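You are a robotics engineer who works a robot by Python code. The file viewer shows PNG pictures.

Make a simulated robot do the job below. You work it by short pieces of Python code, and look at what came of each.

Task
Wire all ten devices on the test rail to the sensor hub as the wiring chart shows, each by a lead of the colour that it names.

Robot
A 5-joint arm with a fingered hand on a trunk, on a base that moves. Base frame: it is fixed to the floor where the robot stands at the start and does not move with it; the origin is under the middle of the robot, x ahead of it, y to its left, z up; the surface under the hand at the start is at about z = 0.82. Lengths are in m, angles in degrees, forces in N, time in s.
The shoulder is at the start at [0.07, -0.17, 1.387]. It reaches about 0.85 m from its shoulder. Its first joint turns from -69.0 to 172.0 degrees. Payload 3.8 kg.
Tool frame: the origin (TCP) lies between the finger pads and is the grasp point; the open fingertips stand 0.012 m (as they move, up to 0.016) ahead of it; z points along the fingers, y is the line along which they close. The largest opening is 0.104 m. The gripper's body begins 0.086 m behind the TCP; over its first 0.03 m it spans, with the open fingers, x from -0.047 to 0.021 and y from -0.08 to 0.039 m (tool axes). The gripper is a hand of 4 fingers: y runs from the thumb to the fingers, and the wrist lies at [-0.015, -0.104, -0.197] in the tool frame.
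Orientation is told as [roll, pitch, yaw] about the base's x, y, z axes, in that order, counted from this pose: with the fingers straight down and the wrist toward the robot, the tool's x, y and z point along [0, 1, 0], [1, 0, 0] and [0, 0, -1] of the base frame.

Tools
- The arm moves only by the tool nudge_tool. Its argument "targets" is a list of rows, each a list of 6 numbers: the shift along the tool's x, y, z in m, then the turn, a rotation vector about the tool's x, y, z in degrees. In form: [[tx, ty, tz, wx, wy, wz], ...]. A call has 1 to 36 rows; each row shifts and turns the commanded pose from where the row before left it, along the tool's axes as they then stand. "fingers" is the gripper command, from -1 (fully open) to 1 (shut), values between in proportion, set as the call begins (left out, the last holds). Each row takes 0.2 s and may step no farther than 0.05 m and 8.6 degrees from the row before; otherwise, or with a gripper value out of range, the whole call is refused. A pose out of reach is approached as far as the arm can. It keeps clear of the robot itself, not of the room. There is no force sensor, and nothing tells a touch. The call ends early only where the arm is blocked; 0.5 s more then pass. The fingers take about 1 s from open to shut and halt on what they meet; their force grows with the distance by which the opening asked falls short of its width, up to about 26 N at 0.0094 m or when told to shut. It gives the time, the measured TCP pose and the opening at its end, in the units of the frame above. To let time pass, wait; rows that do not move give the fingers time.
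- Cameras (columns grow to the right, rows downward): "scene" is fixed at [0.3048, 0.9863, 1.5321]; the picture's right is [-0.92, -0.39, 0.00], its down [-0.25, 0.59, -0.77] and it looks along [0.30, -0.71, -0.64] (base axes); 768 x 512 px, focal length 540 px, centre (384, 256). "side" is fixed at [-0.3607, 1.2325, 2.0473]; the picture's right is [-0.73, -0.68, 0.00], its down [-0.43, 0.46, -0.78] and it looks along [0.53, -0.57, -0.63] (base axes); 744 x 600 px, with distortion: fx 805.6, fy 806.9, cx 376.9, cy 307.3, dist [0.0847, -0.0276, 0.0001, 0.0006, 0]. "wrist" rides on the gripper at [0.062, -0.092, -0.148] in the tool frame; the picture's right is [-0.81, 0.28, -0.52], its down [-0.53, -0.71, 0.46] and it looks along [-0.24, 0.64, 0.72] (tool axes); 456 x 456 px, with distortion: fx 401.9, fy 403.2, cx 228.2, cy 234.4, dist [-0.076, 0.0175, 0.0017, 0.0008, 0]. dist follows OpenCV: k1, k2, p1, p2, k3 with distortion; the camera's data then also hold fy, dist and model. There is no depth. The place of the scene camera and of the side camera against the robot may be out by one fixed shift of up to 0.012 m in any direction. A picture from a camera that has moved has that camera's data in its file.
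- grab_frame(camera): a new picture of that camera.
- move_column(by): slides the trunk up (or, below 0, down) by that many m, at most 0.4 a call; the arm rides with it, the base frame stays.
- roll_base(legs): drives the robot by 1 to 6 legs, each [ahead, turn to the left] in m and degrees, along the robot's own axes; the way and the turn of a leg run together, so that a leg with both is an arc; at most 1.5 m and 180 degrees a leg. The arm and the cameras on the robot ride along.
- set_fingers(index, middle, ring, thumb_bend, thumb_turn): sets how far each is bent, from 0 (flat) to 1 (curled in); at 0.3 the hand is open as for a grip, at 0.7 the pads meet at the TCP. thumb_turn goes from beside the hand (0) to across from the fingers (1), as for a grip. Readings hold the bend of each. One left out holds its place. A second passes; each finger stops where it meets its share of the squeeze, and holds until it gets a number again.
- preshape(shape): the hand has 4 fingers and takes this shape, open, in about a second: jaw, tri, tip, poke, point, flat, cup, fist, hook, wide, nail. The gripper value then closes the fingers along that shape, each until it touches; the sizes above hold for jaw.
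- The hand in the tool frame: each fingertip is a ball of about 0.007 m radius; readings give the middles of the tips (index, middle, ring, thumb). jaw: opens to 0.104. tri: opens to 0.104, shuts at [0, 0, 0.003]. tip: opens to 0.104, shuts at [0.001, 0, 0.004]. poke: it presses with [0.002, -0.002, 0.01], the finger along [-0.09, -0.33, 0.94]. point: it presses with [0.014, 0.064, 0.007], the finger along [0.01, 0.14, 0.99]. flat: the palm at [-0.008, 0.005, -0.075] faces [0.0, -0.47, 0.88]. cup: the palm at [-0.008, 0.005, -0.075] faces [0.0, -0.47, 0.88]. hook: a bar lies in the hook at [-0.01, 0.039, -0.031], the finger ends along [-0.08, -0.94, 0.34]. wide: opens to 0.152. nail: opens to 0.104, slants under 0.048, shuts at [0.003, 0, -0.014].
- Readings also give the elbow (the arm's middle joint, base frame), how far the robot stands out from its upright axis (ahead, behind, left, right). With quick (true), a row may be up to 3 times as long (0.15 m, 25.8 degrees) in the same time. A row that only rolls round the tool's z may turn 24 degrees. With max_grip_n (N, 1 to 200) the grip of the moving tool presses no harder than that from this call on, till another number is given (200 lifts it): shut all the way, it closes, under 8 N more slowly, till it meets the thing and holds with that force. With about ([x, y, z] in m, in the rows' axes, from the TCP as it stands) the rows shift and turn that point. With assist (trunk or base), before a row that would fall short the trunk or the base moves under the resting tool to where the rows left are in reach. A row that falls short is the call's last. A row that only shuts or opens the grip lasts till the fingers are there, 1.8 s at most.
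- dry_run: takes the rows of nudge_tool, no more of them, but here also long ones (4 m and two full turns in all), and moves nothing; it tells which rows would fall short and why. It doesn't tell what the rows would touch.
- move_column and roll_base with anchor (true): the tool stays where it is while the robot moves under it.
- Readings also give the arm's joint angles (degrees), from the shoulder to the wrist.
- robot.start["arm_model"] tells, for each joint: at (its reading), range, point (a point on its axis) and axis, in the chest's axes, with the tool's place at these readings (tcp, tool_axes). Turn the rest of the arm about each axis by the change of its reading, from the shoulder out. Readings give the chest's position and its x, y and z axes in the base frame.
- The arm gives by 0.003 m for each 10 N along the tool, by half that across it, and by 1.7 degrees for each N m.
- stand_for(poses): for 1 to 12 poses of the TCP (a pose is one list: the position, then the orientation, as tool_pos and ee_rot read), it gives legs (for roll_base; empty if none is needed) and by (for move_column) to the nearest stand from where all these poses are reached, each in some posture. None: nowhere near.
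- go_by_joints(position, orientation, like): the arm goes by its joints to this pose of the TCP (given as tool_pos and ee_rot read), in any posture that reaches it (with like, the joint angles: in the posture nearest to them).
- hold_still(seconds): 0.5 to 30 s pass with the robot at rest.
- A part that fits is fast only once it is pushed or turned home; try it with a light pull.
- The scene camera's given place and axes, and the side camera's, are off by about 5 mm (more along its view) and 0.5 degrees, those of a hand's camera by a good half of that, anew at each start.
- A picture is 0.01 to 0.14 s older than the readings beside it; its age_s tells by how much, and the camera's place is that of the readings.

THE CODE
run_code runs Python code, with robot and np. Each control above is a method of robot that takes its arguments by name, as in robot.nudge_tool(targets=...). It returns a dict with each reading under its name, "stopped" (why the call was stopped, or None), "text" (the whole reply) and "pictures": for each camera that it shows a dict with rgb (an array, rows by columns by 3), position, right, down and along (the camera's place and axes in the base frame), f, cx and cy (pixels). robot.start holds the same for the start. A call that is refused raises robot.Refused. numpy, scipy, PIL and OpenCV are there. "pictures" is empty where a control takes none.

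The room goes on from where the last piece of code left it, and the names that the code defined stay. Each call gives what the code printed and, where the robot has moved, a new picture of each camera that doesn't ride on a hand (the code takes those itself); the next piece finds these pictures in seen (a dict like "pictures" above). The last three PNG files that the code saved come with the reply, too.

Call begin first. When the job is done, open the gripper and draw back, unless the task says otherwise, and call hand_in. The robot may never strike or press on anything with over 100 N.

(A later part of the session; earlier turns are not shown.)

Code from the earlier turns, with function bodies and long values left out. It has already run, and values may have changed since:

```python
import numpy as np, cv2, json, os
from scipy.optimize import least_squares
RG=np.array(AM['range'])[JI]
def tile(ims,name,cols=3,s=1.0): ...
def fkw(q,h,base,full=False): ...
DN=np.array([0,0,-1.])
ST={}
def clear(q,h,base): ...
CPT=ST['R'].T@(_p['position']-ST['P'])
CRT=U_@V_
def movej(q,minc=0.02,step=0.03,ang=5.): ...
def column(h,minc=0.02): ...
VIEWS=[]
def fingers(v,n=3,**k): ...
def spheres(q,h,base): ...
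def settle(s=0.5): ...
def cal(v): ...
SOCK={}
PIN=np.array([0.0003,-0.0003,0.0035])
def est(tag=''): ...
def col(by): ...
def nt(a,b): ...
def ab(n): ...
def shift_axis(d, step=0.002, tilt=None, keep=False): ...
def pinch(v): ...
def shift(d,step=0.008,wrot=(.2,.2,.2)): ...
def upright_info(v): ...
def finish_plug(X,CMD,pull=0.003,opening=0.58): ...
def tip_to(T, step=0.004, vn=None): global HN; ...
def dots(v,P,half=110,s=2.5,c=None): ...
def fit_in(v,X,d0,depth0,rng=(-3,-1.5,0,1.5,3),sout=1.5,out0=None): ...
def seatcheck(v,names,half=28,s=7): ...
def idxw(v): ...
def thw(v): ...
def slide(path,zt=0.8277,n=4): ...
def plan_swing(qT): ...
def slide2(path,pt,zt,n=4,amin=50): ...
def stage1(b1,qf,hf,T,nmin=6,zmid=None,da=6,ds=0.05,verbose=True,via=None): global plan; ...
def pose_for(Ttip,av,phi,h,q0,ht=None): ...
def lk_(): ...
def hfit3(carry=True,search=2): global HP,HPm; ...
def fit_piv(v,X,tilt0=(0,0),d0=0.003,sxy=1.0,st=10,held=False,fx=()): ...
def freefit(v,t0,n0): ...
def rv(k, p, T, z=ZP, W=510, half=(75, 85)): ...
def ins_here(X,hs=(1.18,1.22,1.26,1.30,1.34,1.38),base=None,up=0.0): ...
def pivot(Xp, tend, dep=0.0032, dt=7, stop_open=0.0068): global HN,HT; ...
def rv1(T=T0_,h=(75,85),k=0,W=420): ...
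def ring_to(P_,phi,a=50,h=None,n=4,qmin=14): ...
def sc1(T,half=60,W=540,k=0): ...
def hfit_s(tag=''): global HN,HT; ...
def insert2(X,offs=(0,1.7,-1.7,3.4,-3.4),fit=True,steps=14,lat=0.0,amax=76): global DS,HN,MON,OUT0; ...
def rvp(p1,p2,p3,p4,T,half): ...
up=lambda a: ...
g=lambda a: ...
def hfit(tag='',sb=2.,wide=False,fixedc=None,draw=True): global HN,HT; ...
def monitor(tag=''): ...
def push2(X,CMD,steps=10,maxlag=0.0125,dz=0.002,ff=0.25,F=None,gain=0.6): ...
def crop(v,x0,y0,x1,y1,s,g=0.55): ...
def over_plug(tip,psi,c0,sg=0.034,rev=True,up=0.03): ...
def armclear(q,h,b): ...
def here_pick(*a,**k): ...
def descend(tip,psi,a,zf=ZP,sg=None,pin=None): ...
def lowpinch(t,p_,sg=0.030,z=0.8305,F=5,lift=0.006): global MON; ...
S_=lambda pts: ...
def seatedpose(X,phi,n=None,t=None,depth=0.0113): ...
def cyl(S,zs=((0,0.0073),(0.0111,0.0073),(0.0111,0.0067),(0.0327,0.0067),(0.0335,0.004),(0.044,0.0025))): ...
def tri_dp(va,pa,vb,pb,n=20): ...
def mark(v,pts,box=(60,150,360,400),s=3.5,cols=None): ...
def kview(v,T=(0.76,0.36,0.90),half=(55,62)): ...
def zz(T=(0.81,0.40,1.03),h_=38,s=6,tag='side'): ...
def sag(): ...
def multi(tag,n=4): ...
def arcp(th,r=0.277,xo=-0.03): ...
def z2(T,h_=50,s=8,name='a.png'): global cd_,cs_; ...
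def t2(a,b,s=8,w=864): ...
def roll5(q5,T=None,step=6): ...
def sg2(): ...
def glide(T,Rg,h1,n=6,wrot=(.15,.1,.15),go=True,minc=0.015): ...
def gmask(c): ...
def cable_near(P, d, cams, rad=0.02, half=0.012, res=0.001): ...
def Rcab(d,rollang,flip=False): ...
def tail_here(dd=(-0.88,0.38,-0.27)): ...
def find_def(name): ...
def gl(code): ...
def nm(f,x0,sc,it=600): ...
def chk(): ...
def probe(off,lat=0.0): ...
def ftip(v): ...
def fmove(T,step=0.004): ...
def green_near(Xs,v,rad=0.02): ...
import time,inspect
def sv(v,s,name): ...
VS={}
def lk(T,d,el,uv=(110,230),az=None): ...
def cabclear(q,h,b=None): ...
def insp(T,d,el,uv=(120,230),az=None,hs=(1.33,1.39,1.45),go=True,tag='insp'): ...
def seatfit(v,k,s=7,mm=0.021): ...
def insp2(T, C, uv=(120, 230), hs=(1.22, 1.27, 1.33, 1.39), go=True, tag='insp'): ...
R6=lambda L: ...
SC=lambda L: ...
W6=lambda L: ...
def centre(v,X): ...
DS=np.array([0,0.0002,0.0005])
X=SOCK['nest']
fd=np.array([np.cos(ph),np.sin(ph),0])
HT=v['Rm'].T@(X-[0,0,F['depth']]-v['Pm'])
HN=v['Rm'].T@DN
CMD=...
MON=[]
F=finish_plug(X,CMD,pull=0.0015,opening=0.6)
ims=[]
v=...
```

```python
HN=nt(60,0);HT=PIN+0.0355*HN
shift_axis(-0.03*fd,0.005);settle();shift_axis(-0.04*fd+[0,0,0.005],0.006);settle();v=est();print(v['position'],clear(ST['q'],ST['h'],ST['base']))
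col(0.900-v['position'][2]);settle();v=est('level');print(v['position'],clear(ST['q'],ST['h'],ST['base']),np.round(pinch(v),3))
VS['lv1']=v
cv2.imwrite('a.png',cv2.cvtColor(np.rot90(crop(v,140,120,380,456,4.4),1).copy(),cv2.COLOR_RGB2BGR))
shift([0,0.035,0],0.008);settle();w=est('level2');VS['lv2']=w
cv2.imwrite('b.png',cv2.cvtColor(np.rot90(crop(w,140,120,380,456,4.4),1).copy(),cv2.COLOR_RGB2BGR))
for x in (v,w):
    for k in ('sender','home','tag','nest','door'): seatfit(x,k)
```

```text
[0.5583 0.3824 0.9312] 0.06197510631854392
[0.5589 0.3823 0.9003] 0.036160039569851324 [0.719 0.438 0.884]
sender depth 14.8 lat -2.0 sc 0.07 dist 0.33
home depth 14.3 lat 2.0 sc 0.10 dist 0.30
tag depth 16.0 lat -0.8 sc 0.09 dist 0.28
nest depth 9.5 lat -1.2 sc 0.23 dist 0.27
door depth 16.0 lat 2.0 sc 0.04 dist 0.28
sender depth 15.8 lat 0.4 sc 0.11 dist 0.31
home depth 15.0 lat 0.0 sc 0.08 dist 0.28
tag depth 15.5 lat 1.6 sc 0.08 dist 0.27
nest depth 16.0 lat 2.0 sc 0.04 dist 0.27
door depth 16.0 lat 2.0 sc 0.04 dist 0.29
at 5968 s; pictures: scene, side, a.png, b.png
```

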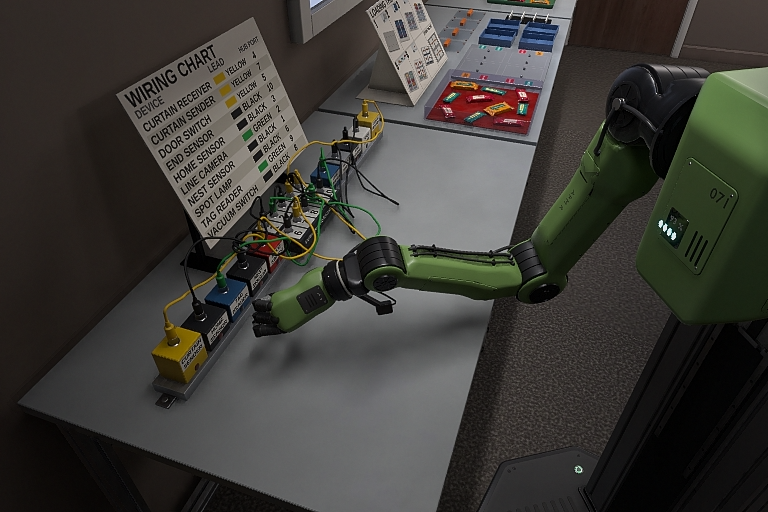

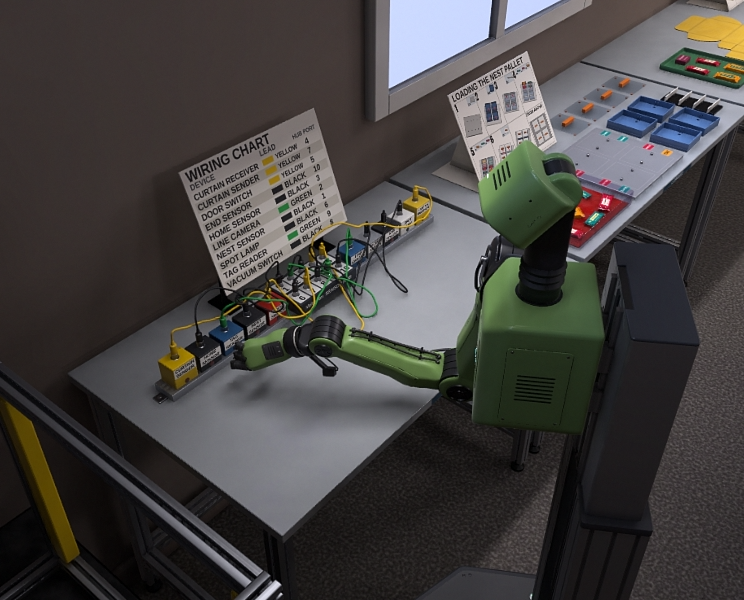

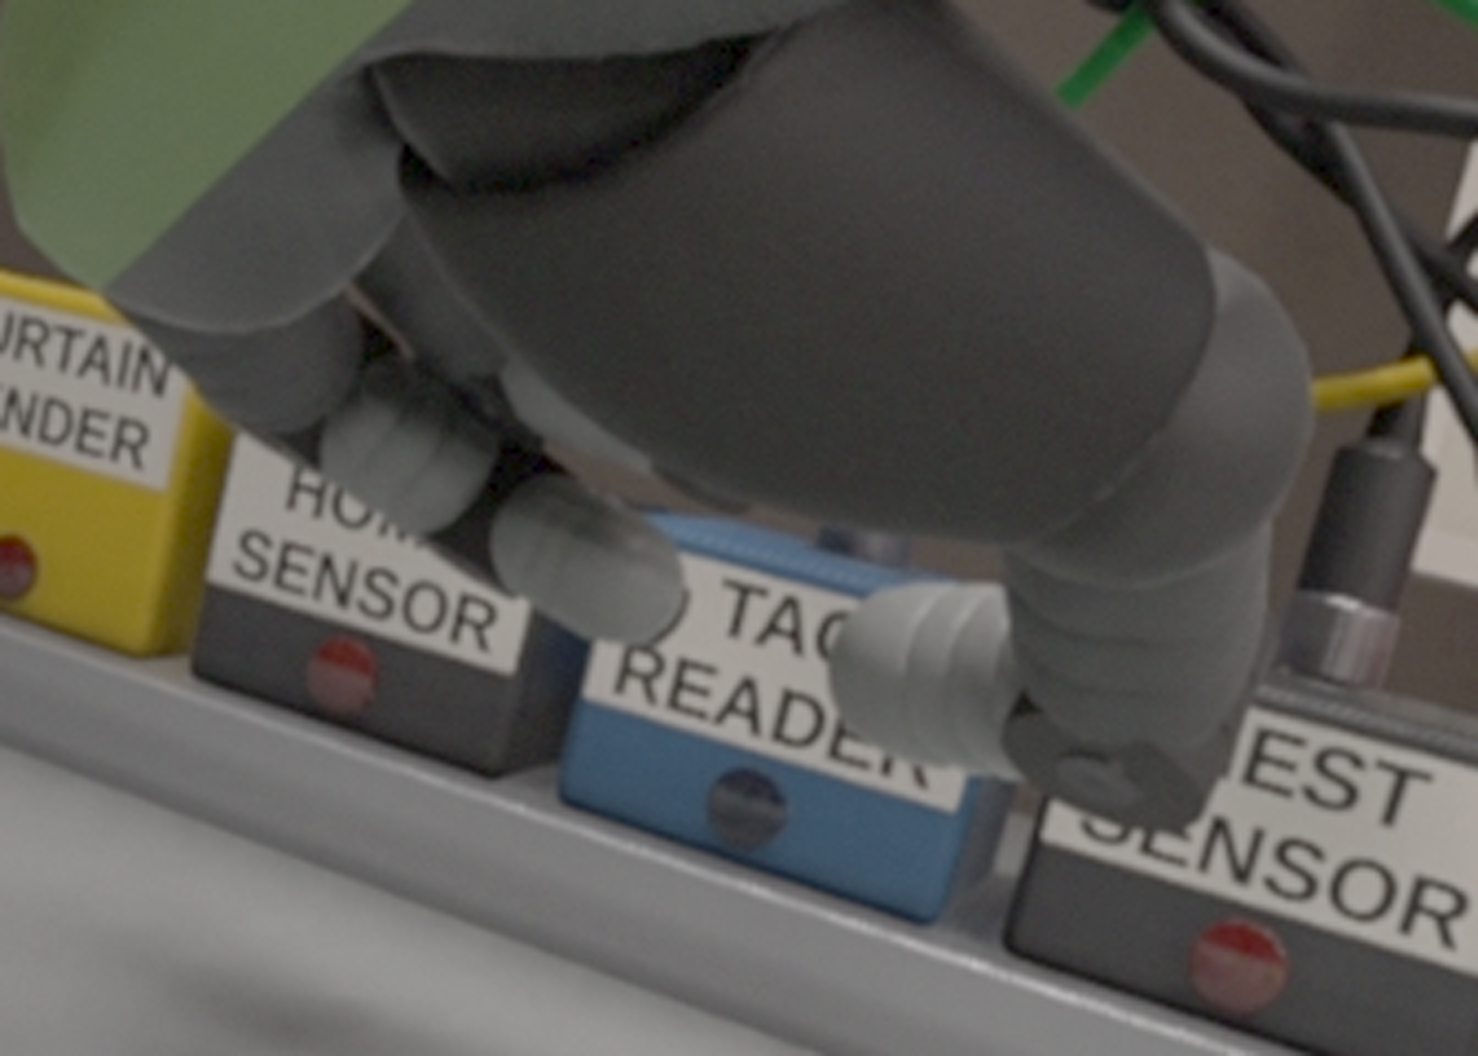

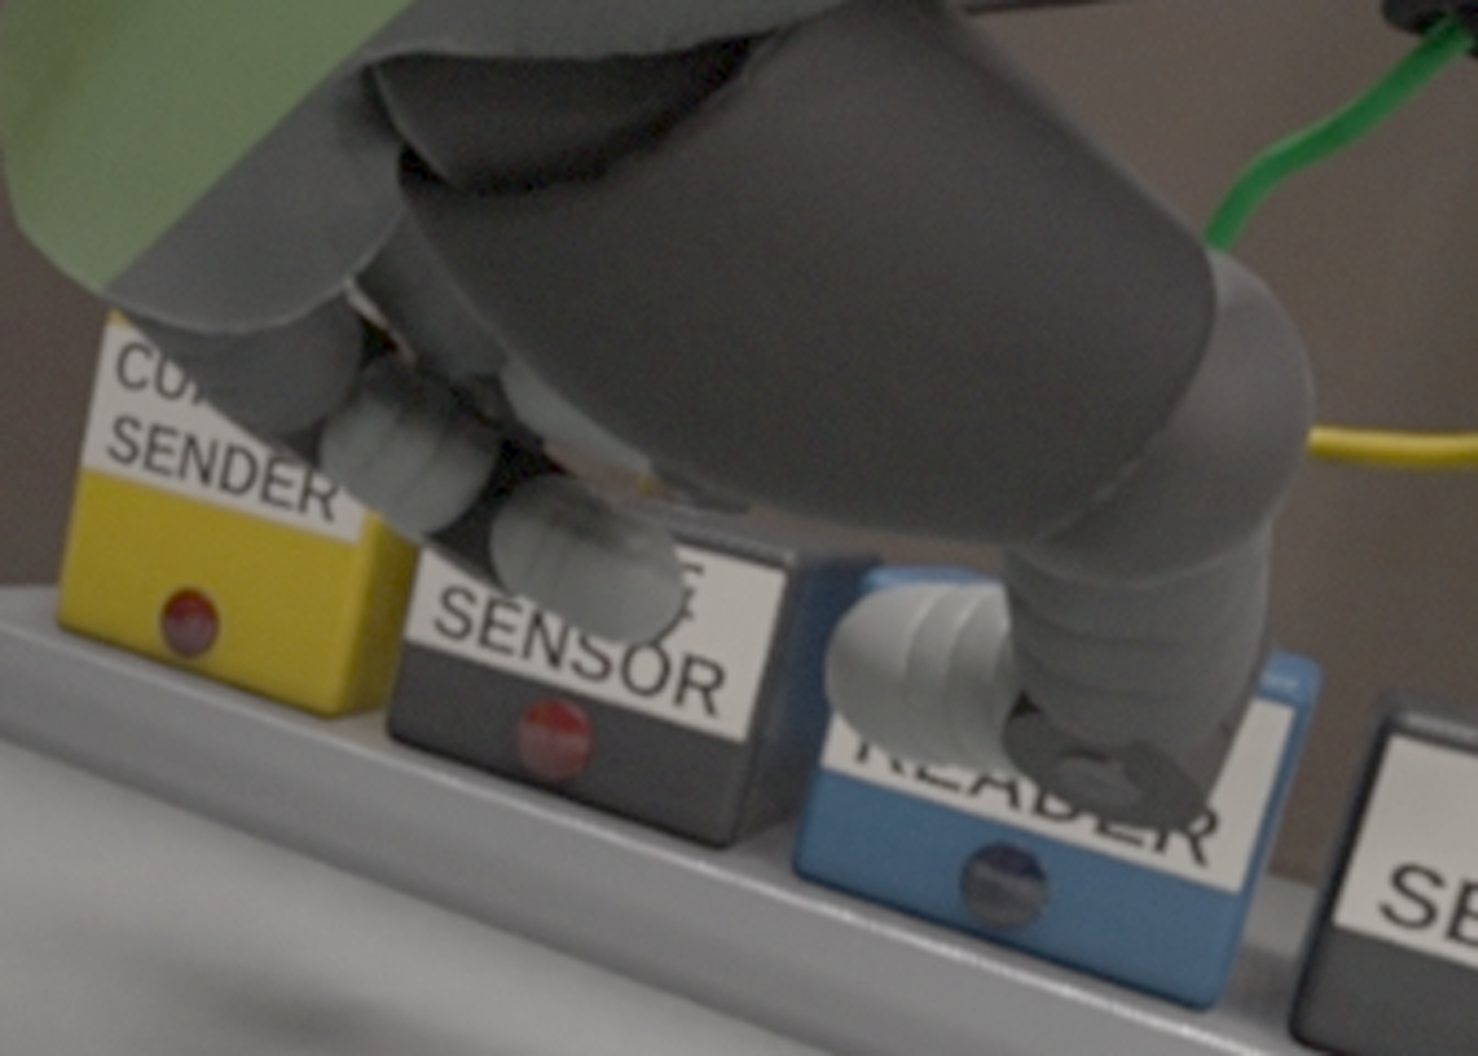

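```python
def levelq(T,C,uv=(130,230),hs=(1.22,1.27,1.33,1.39,1.44),xmax=0.725,b=None,minc=0.04):
    T=np.array(T,float);C=np.array(C,float);out=[];b=ST['base'] if b is None else np.array(b,float)
    dc=np.array([(uv[0]-228.2)/402,(uv[1]-234.4)/403,1]);dc/=np.linalg.norm(dc);dt=CRT@dc
    lo=RG[:,0]+8;hi=RG[:,1]-8;lo[2]=25;lo[1]=10
    for hh in hs:
        def f(q):
            P,R=fkw(q,hh,b);c=P+R@CPT;d=T-c;d/=np.linalg.norm(d);S_c,rr=spheres(q,hh,b)
            return np.r_[(c-C)*np.array([15,8,150]),(R@dt-d)*15,200*max(0,minc-clear(q,hh,b)),200*max(0,(S_c[:,0]+rr).max()-xmax)]
        for q0 in [ST['q'],[-5,25,100,-10,-45],[-25,50,90,20,-40]]:
            s=least_squares(f,np.clip(q0,lo+1,hi-1),bounds=(lo,hi),max_nfev=40,x_scale=20.);out.append((s.cost+0.002*np.abs(s.x-ST['q']).sum(),s.x,hh))
    out.sort(key=lambda o:o[0]);c,q,hh=out[0];P,R=fkw(q,hh,b);S_c,rr=spheres(q,hh,b)
    print('cost %.2f'%c,np.round(q),hh,'clear %.3f xmax %.3f'%(clear(q,hh,b),(S_c[:,0]+rr).max()),'cam',np.round(P+R@CPT,3),'tcp',np.round(P,3));return q,hh
tile([np.rot90(x,1).copy() for x in seatcheck(VS['lv1'],['nest'],half=24,s=14)],'a.png',1)
q,hh=levelq(SOCK['tag']+[0,0,0.01],(0.55,0.36,0.90))
q,hh=levelq(SOCK['nest']+[0,0.02,0.01],(0.56,0.3,0.90))
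```

```text
cost 0.44 [ -3.  20.  68.  23. -49.] 1.44 clear 0.051 xmax 0.725 cam [0.568 0.296 0.9  ] tcp [0.731 0.372 0.946]
cost 0.43 [ -6.  23.  68.  25. -63.] 1.44 clear 0.050 xmax 0.725 cam [0.579 0.244 0.9  ] tcp [0.732 0.337 0.952]
at 5968 s; pictures: a.png
```

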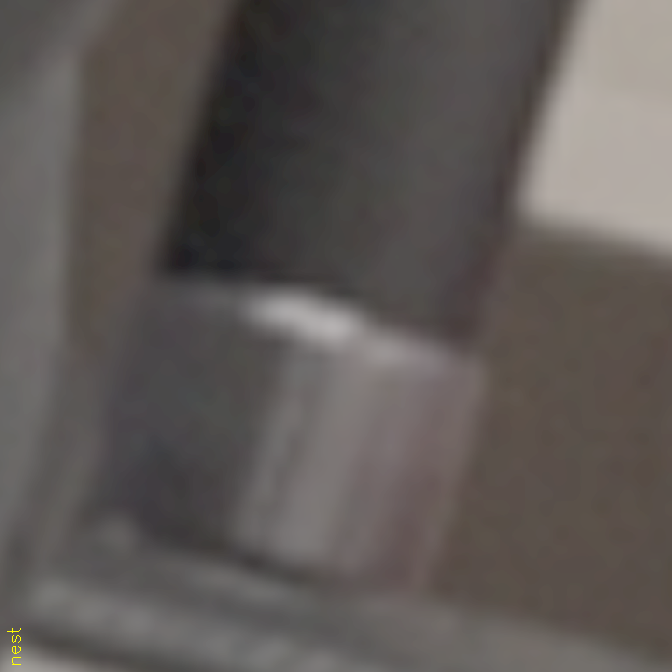

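```python
def golevel(q,hh,tag='level'):
    hm=1.485
    shift([-0.015,0,0],0.008) if pinch(est())[0]>0.72 else None
    column(hm);pc=min(cabclear(ST['q']+(q-ST['q'])*s,hm) for s in np.linspace(0,1,12));xm=max((lambda S_c,rr:(S_c[:,0]+rr).max())(*spheres(ST['q']+(q-ST['q'])*s,hm,ST['base'])) for s in np.linspace(0,1,12));print('path',round(pc,3),round(xm,3));assert pc>-0.005 or xm<0.735
    r=movej(q,0.03);assert not r['stopped'];column(hh);settle();return est(tag)
q,hh=levelq(SOCK['tag']+[0,0,0.01],(0.55,0.36,0.90))
v=golevel(q,hh);VS['lv3']=v;print(v['position'])
tile([seatfit(v,k) for k in ('sender','home','tag','nest','door')],'a.png',5,0.8)
tile([np.rot90(x,1).copy() for x in seatcheck(v,['sender','home','tag','nest','door'],half=20,s=8)],'b.png',5)
cv2.imwrite('c.png',cv2.cvtColor(np.rot90(crop(v,40,0,300,456,3.2),1).copy(),cv2.COLOR_RGB2BGR))
```

```text
cost 0.44 [ -3.  20.  68.  23. -49.] 1.44 clear 0.051 xmax 0.725 cam [0.568 0.296 0.9  ] tcp [0.731 0.372 0.946]
path 0.021 0.751
[0.5712 0.299  0.9046]
sender depth 9.8 lat 0.4 sc 0.21 dist 0.38
home depth 9.8 lat -0.4 sc 0.18 dist 0.34
tag depth 9.8 lat -1.2 sc 0.17 dist 0.30
nest depth 9.3 lat -0.4 sc 0.18 dist 0.27
door depth 9.3 lat -1.2 sc 0.20 dist 0.26
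at 5976 s; pictures: scene, side, a.png, b.png, c.png
```

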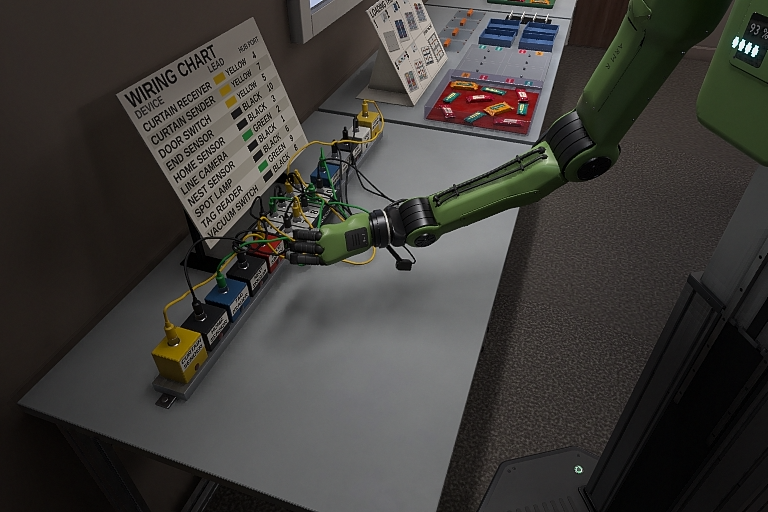

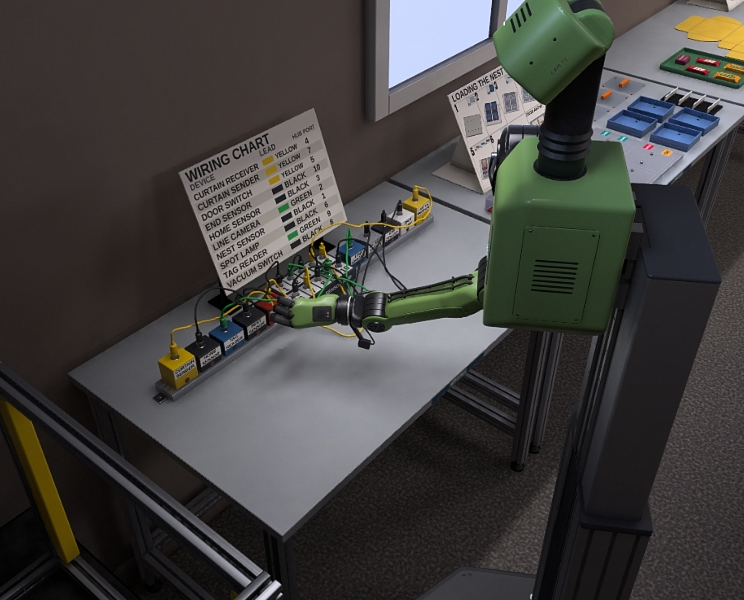

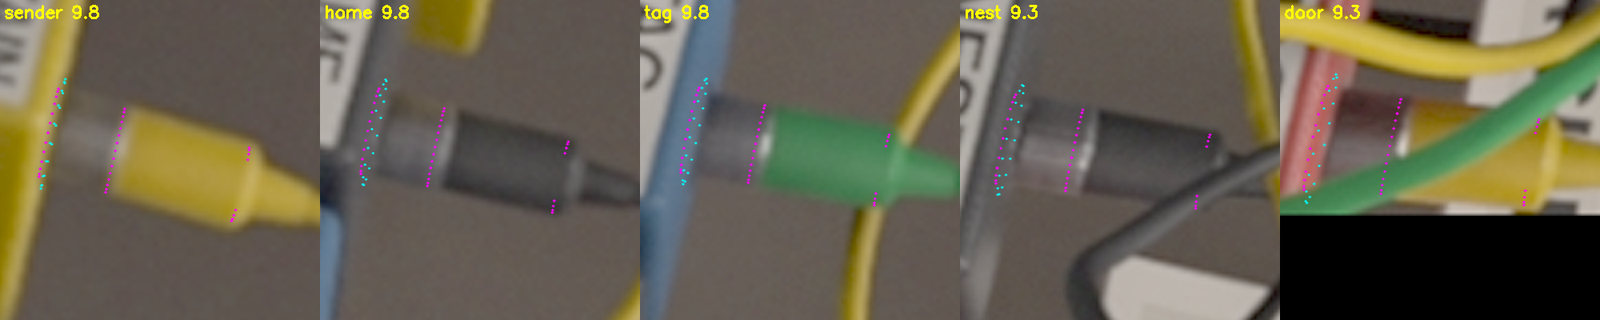

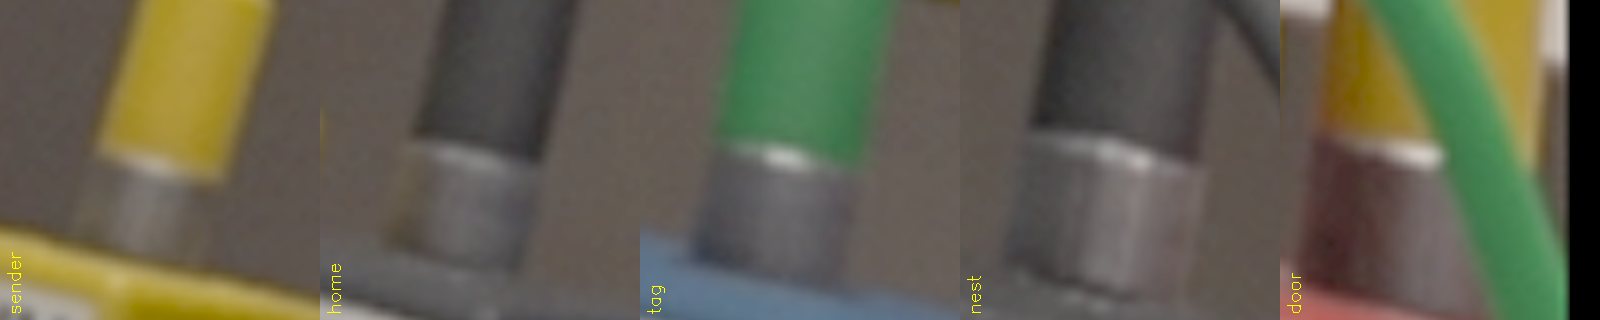

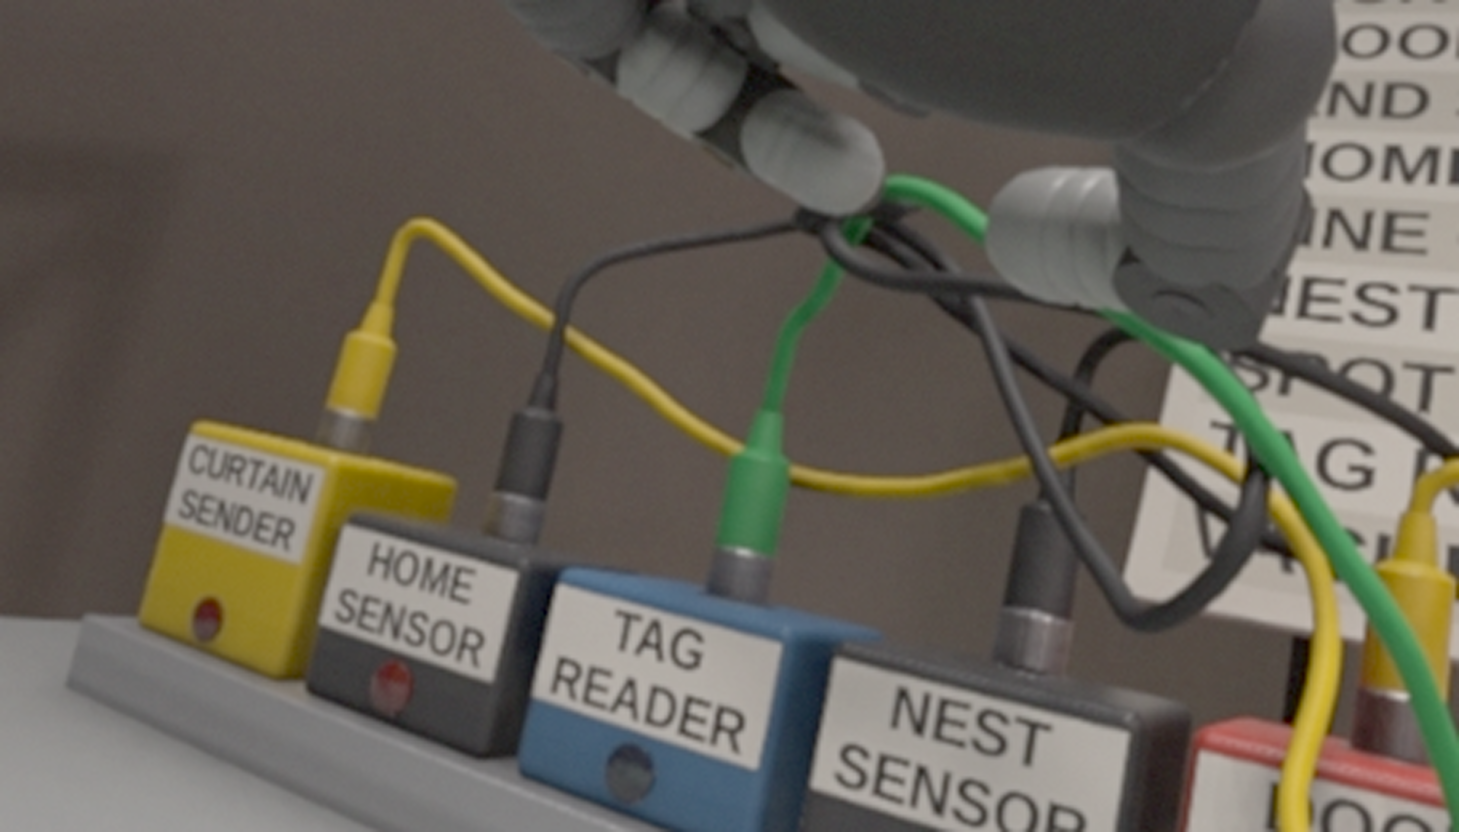

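```python
t0_=time.time();robot.hold_still(seconds=30);robot.hold_still(seconds=30);settle();w=est('after');print(time.time()-t0_,w['position'],ST['r']['time'])
for k in ('sender','home','tag','nest','door'): seatfit(w,k)
tile([np.rot90(x,1).copy() for x in seatcheck(v,['home','tag','nest','door'],half=20,s=10)+seatcheck(w,['home','tag','nest','door'],half=20,s=10)],'b.png',4)
```

```text
59.51009488105774 [0.5713 0.2989 0.9045] 6036.3
sender depth 9.8 lat 0.4 sc 0.20 dist 0.38
home depth 9.8 lat -0.4 sc 0.18 dist 0.34
tag depth 9.8 lat -1.2 sc 0.17 dist 0.30
nest depth 9.3 lat -0.4 sc 0.18 dist 0.27
door depth 9.3 lat -1.2 sc 0.20 dist 0.26
at 6036 s; pictures: scene, side, b.png
```

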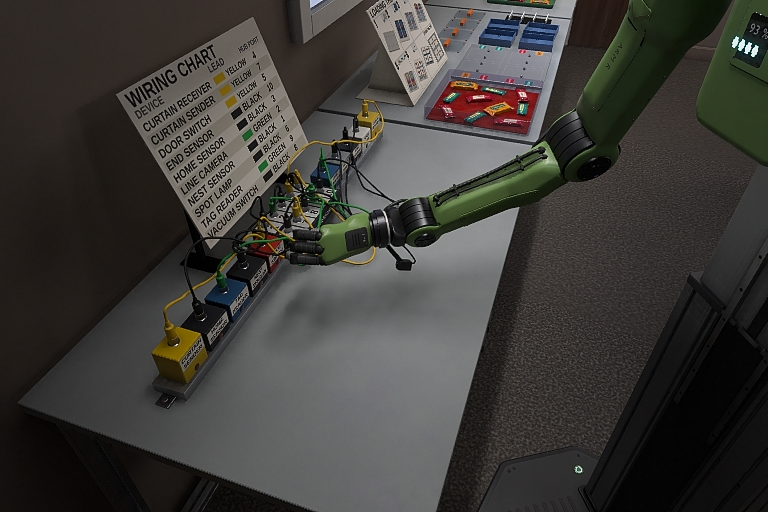

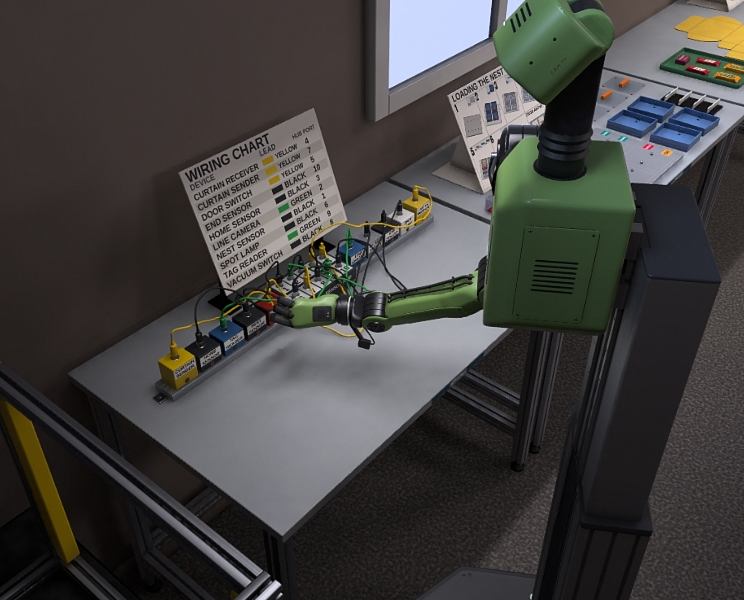

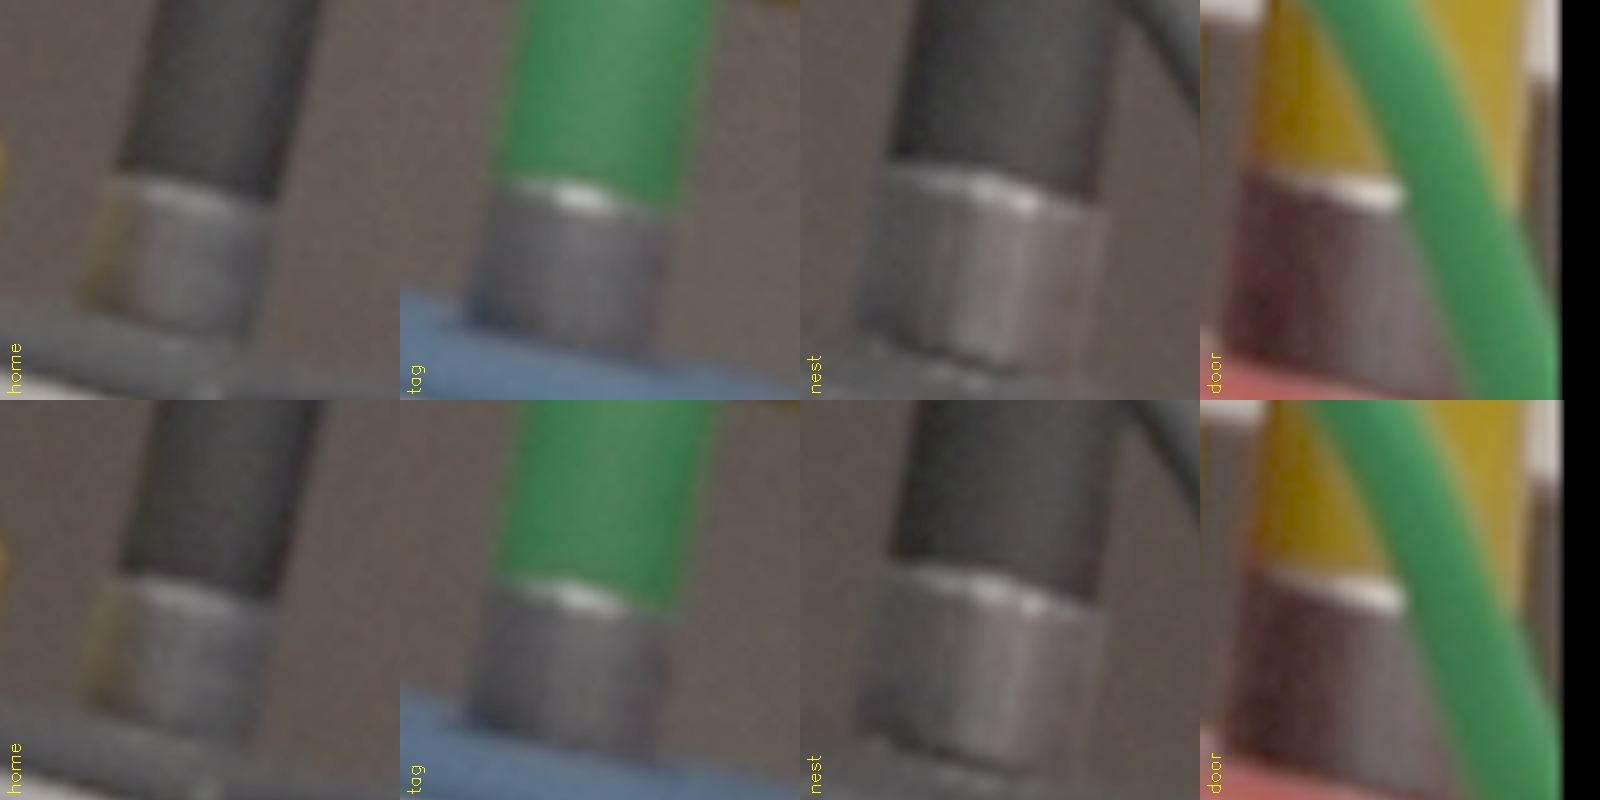

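```python
X=SOCK['nest'];XT=X-[0,0,0.0105];HN=nt(60,0);HT=PIN+0.0355*HN;HT0,HN0=HT.copy(),HN.copy()
fingers(0.55,3)
C0=ins_here(XT-0.125*fd+[0,0,0.015],(1.285,))[0]
column(1.485)
xs=[(lambda S_c,rr:(round(cabclear(qq,1.485),3),round((S_c[:,0]+rr).max(),3)))(*spheres(qq,1.485,ST['base'])) for qq in np.linspace(ST['q'],C0['q'],8)];print(xs)
movej(C0['q'],0.03);column(1.36);col(1.27-ST['h']);settle()
ims=[]
for bk in (0.10,0.065,0.04,0.025,0.012):
    tip_to(XT-bk*fd,0.004 if bk<0.06 else 0.006);v=est('adv');upright_info(v);ims.append(np.rot90(crop(v,60,100,400,456,1.6),1).copy())
tile(ims[-3:],'b.png',3,0.9);z2(np.array([0.81,0.40,0.95]),55,7,'c.png');centre(v,X);
```

```text
h 1.28 [  4.  16. 107. -45. -53.] phi -13 res 0.0 cond [0.32 0.08] arm clear 0.080
[(0.02, np.float64(0.726)), (0.033, np.float64(0.737)), (0.049, np.float64(0.743)), (0.068, np.float64(0.747)), (0.089, np.float64(0.747)), (0.112, np.float64(0.743)), (0.136, np.float64(0.736)), (0.162, np.float64(0.726))]
   tip-X [-91.9  37.7  -9.8] n [ 0. -0. -1.] tilt 0.1 phi -15
   tip-X [-61.4  25.8 -11.4] n [-0. -0. -1.] tilt 0.0 phi -18
   tip-X [-35.6  15.7 -10.6] n [-0.  0. -1.] tilt 0.1 phi -20
   tip-X [-24.2   8.5 -11.1] n [-0.  0. -1.] tilt 0.1 phi -21
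   tip-X [-12.1   6.  -10.3] n [-0. -0. -1.] tilt 0.3 phi -22
org [188.6279 187.4874] [192.0522 241.6626]
pinch along -13.5 lat 1.5 z 25.6 open 0.0231
at 6055 s; pictures: scene, side, b.png, c.png
```

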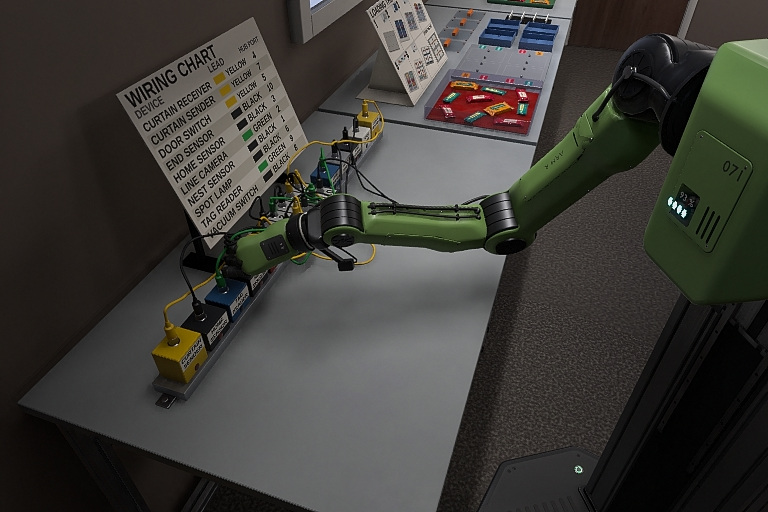

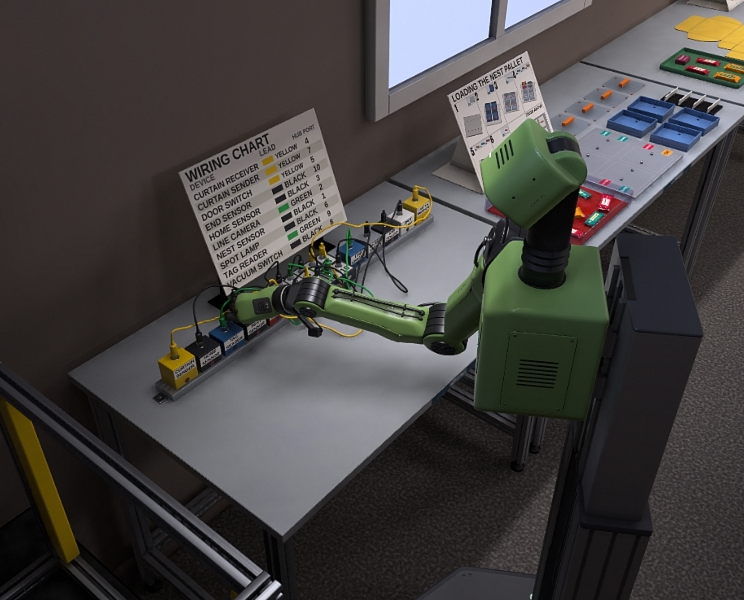

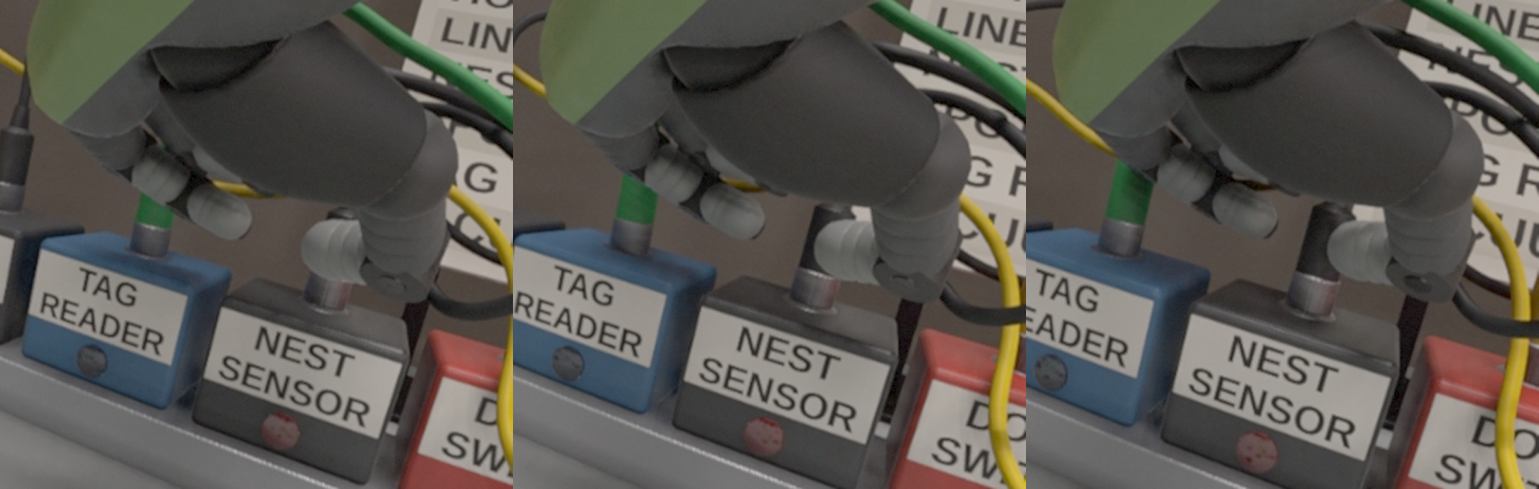

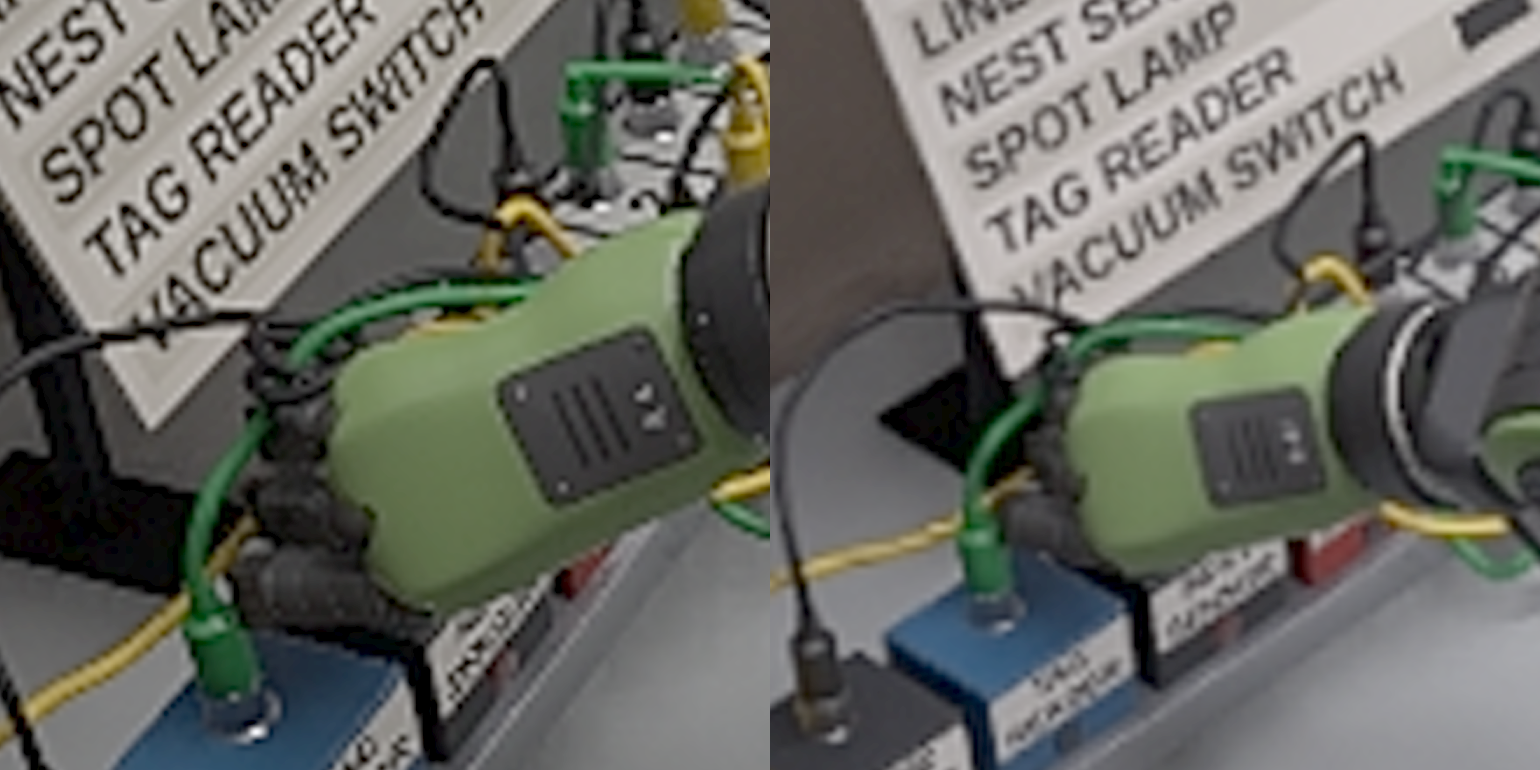

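```python
f_,l_,d=centre(v,X)
for al in (0.005,0.0008,0.0006):
    e=X-al*f_-0.0003*l_+[0,0,0.026]-pinch(v)
    if np.linalg.norm(e)>0.0008: shift_axis(e*(0.8 if al>0.003 else 1),0.0015);settle();v=est('round');f_,l_,d=centre(v,X)
seatfit(v,'nest');MON=[cv2.resize(dots(v,pinch(v)),(500,500))]
for Fg in (5,11,20):
    fingers(1.0,7 if Fg==5 else 3,max_grip_n=Fg);settle();v=est('firm');centre(v,X)
    F=fit_in(v,X,DS,0.0105,sout=1.5);print('depth %.1f'%(F['depth']*1000),np.round(F['tilt'],1),'s %.1f'%(F['s']*1000),F['score'])
    if ST['r']['opening']<(0.009 if Fg==5 else 0.006): break
MON+=[cv2.resize(dots(v,pinch(v)),(500,500)),cv2.resize(F['im'],(500,500))];tile(MON,'a.png',3,1.0)
```

```text
pinch along -13.5 lat 1.5 z 25.6 open 0.0231
pinch along -6.3 lat -1.3 z 26.4 open 0.0235
pinch along -0.6 lat -0.6 z 27.2 open 0.0251
pinch along 0.1 lat 0.1 z 26.3 open 0.0229
nest depth 8.8 lat -0.8 sc 0.21 dist 0.18
pinch along -1.8 lat 1.1 z 26.1 open 0.0107
depth 9.8 [ 2.2 -0.6] s 35.8 0.19661485849752158
pinch along -1.3 lat 1.0 z 25.3 open 0.0101
depth 9.7 [1.4 0.3] s 35.0 0.1955287541262383
pinch along -2.1 lat 1.1 z 26.1 open 0.0094
depth 9.8 [ 1.7 -0.4] s 35.8 0.19539130873341917
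at 6065 s; pictures: scene, side, a.png
```

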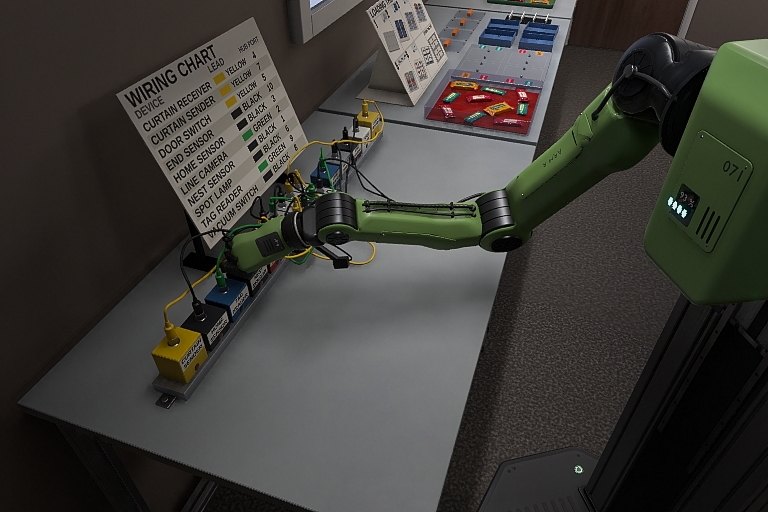

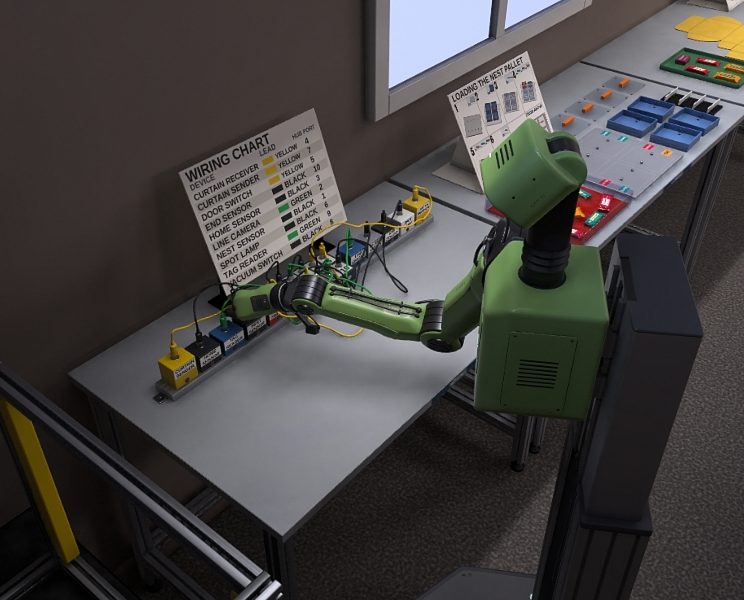

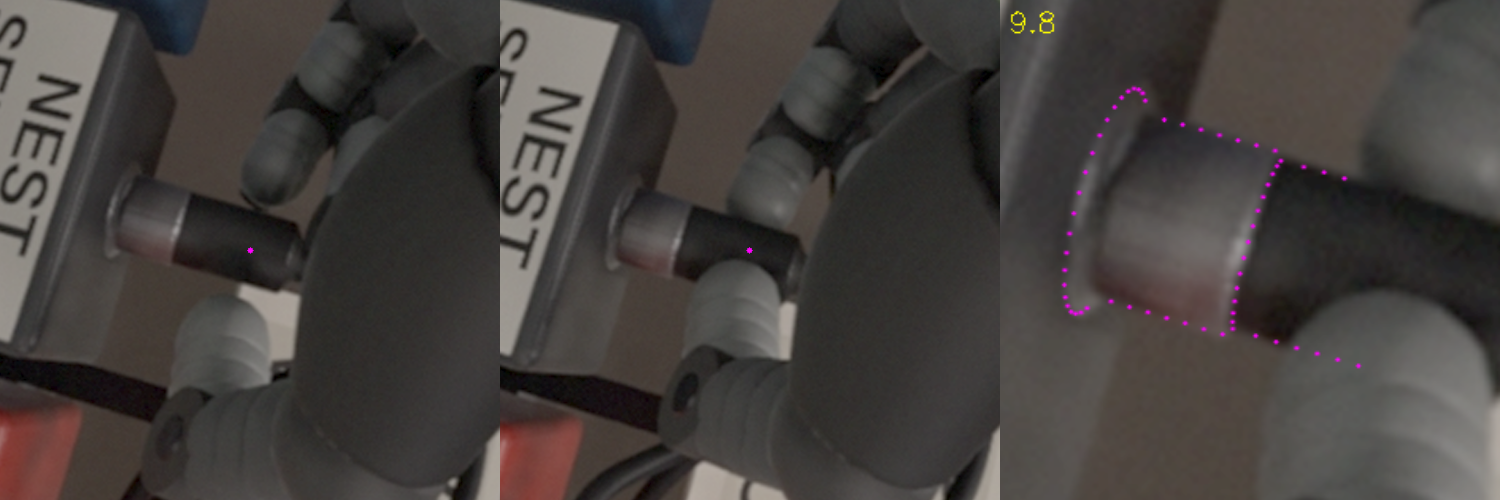

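```python
HT=v['Rm'].T@(X-[0,0,F['depth']]-v['Pm']);HN=v['Rm'].T@DN;HT0,HN0=HT.copy(),HN.copy()
CMD=v['Pm'].copy();MON=[F['im']]
for k in range(8):
    F,CMD=push2(X,CMD,1,dz=0.002,F=F,gain=0.3)
    if (cal(VIEWS[-1])['Pm']-CMD)[2]>0.0112: break
tile(MON,'a.png',5,1.0)
```

```text
push 0 model tip [  0.4   0.4 -10.6] | depth 10.1 tilt [3.6 0.7] s 35.4 lag [0.6 0.4 1.2] open 0.0093 sc 0.19 
push 0 model tip [  0.3   0.2 -11.3] | depth 10.5 tilt [4.3 1.2] s 35.0 lag [1.  0.7 2.6] open 0.0093 sc 0.20 
push 0 model tip [ -0.4  -0.  -12.3] | depth 10.8 tilt [0.4 0.6] s 34.5 lag [1.  1.  3.6] open 0.0092 sc 0.20 
push 0 model tip [ -1.1   0.1 -12.3] | depth 11.4 tilt [2.1 0.9] s 35.5 lag [0.5 1.7 5.6] open 0.0092 sc 0.20 
push 0 model tip [ -1.5   0.8 -13.3] | depth 11.5 tilt [1.  1.2] s 34.7 lag [0.6 2.9 6.6] open 0.0092 sc 0.20 
push 0 model tip [ -1.6   1.  -13.6] | depth 11.6 tilt [1.2 1.4] s 34.5 lag [0.8 3.6 8.3] open 0.0093 sc 0.20 
push 0 model tip [ -2.7  -0.3 -14.6] | depth 11.4 tilt [-1.4  0.9] s 33.2 lag [-0.1  3.   9.3] open 0.0093 sc 0.20 
push 0 model tip [ -2.1  -0.7 -14.9] | depth 11.5 tilt [-0.6  1. ] s 32.9 lag [ 0.6  3.1 11. ] open 0.0095 sc 0.20
at 6076 s; pictures: scene, side, a.png
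```

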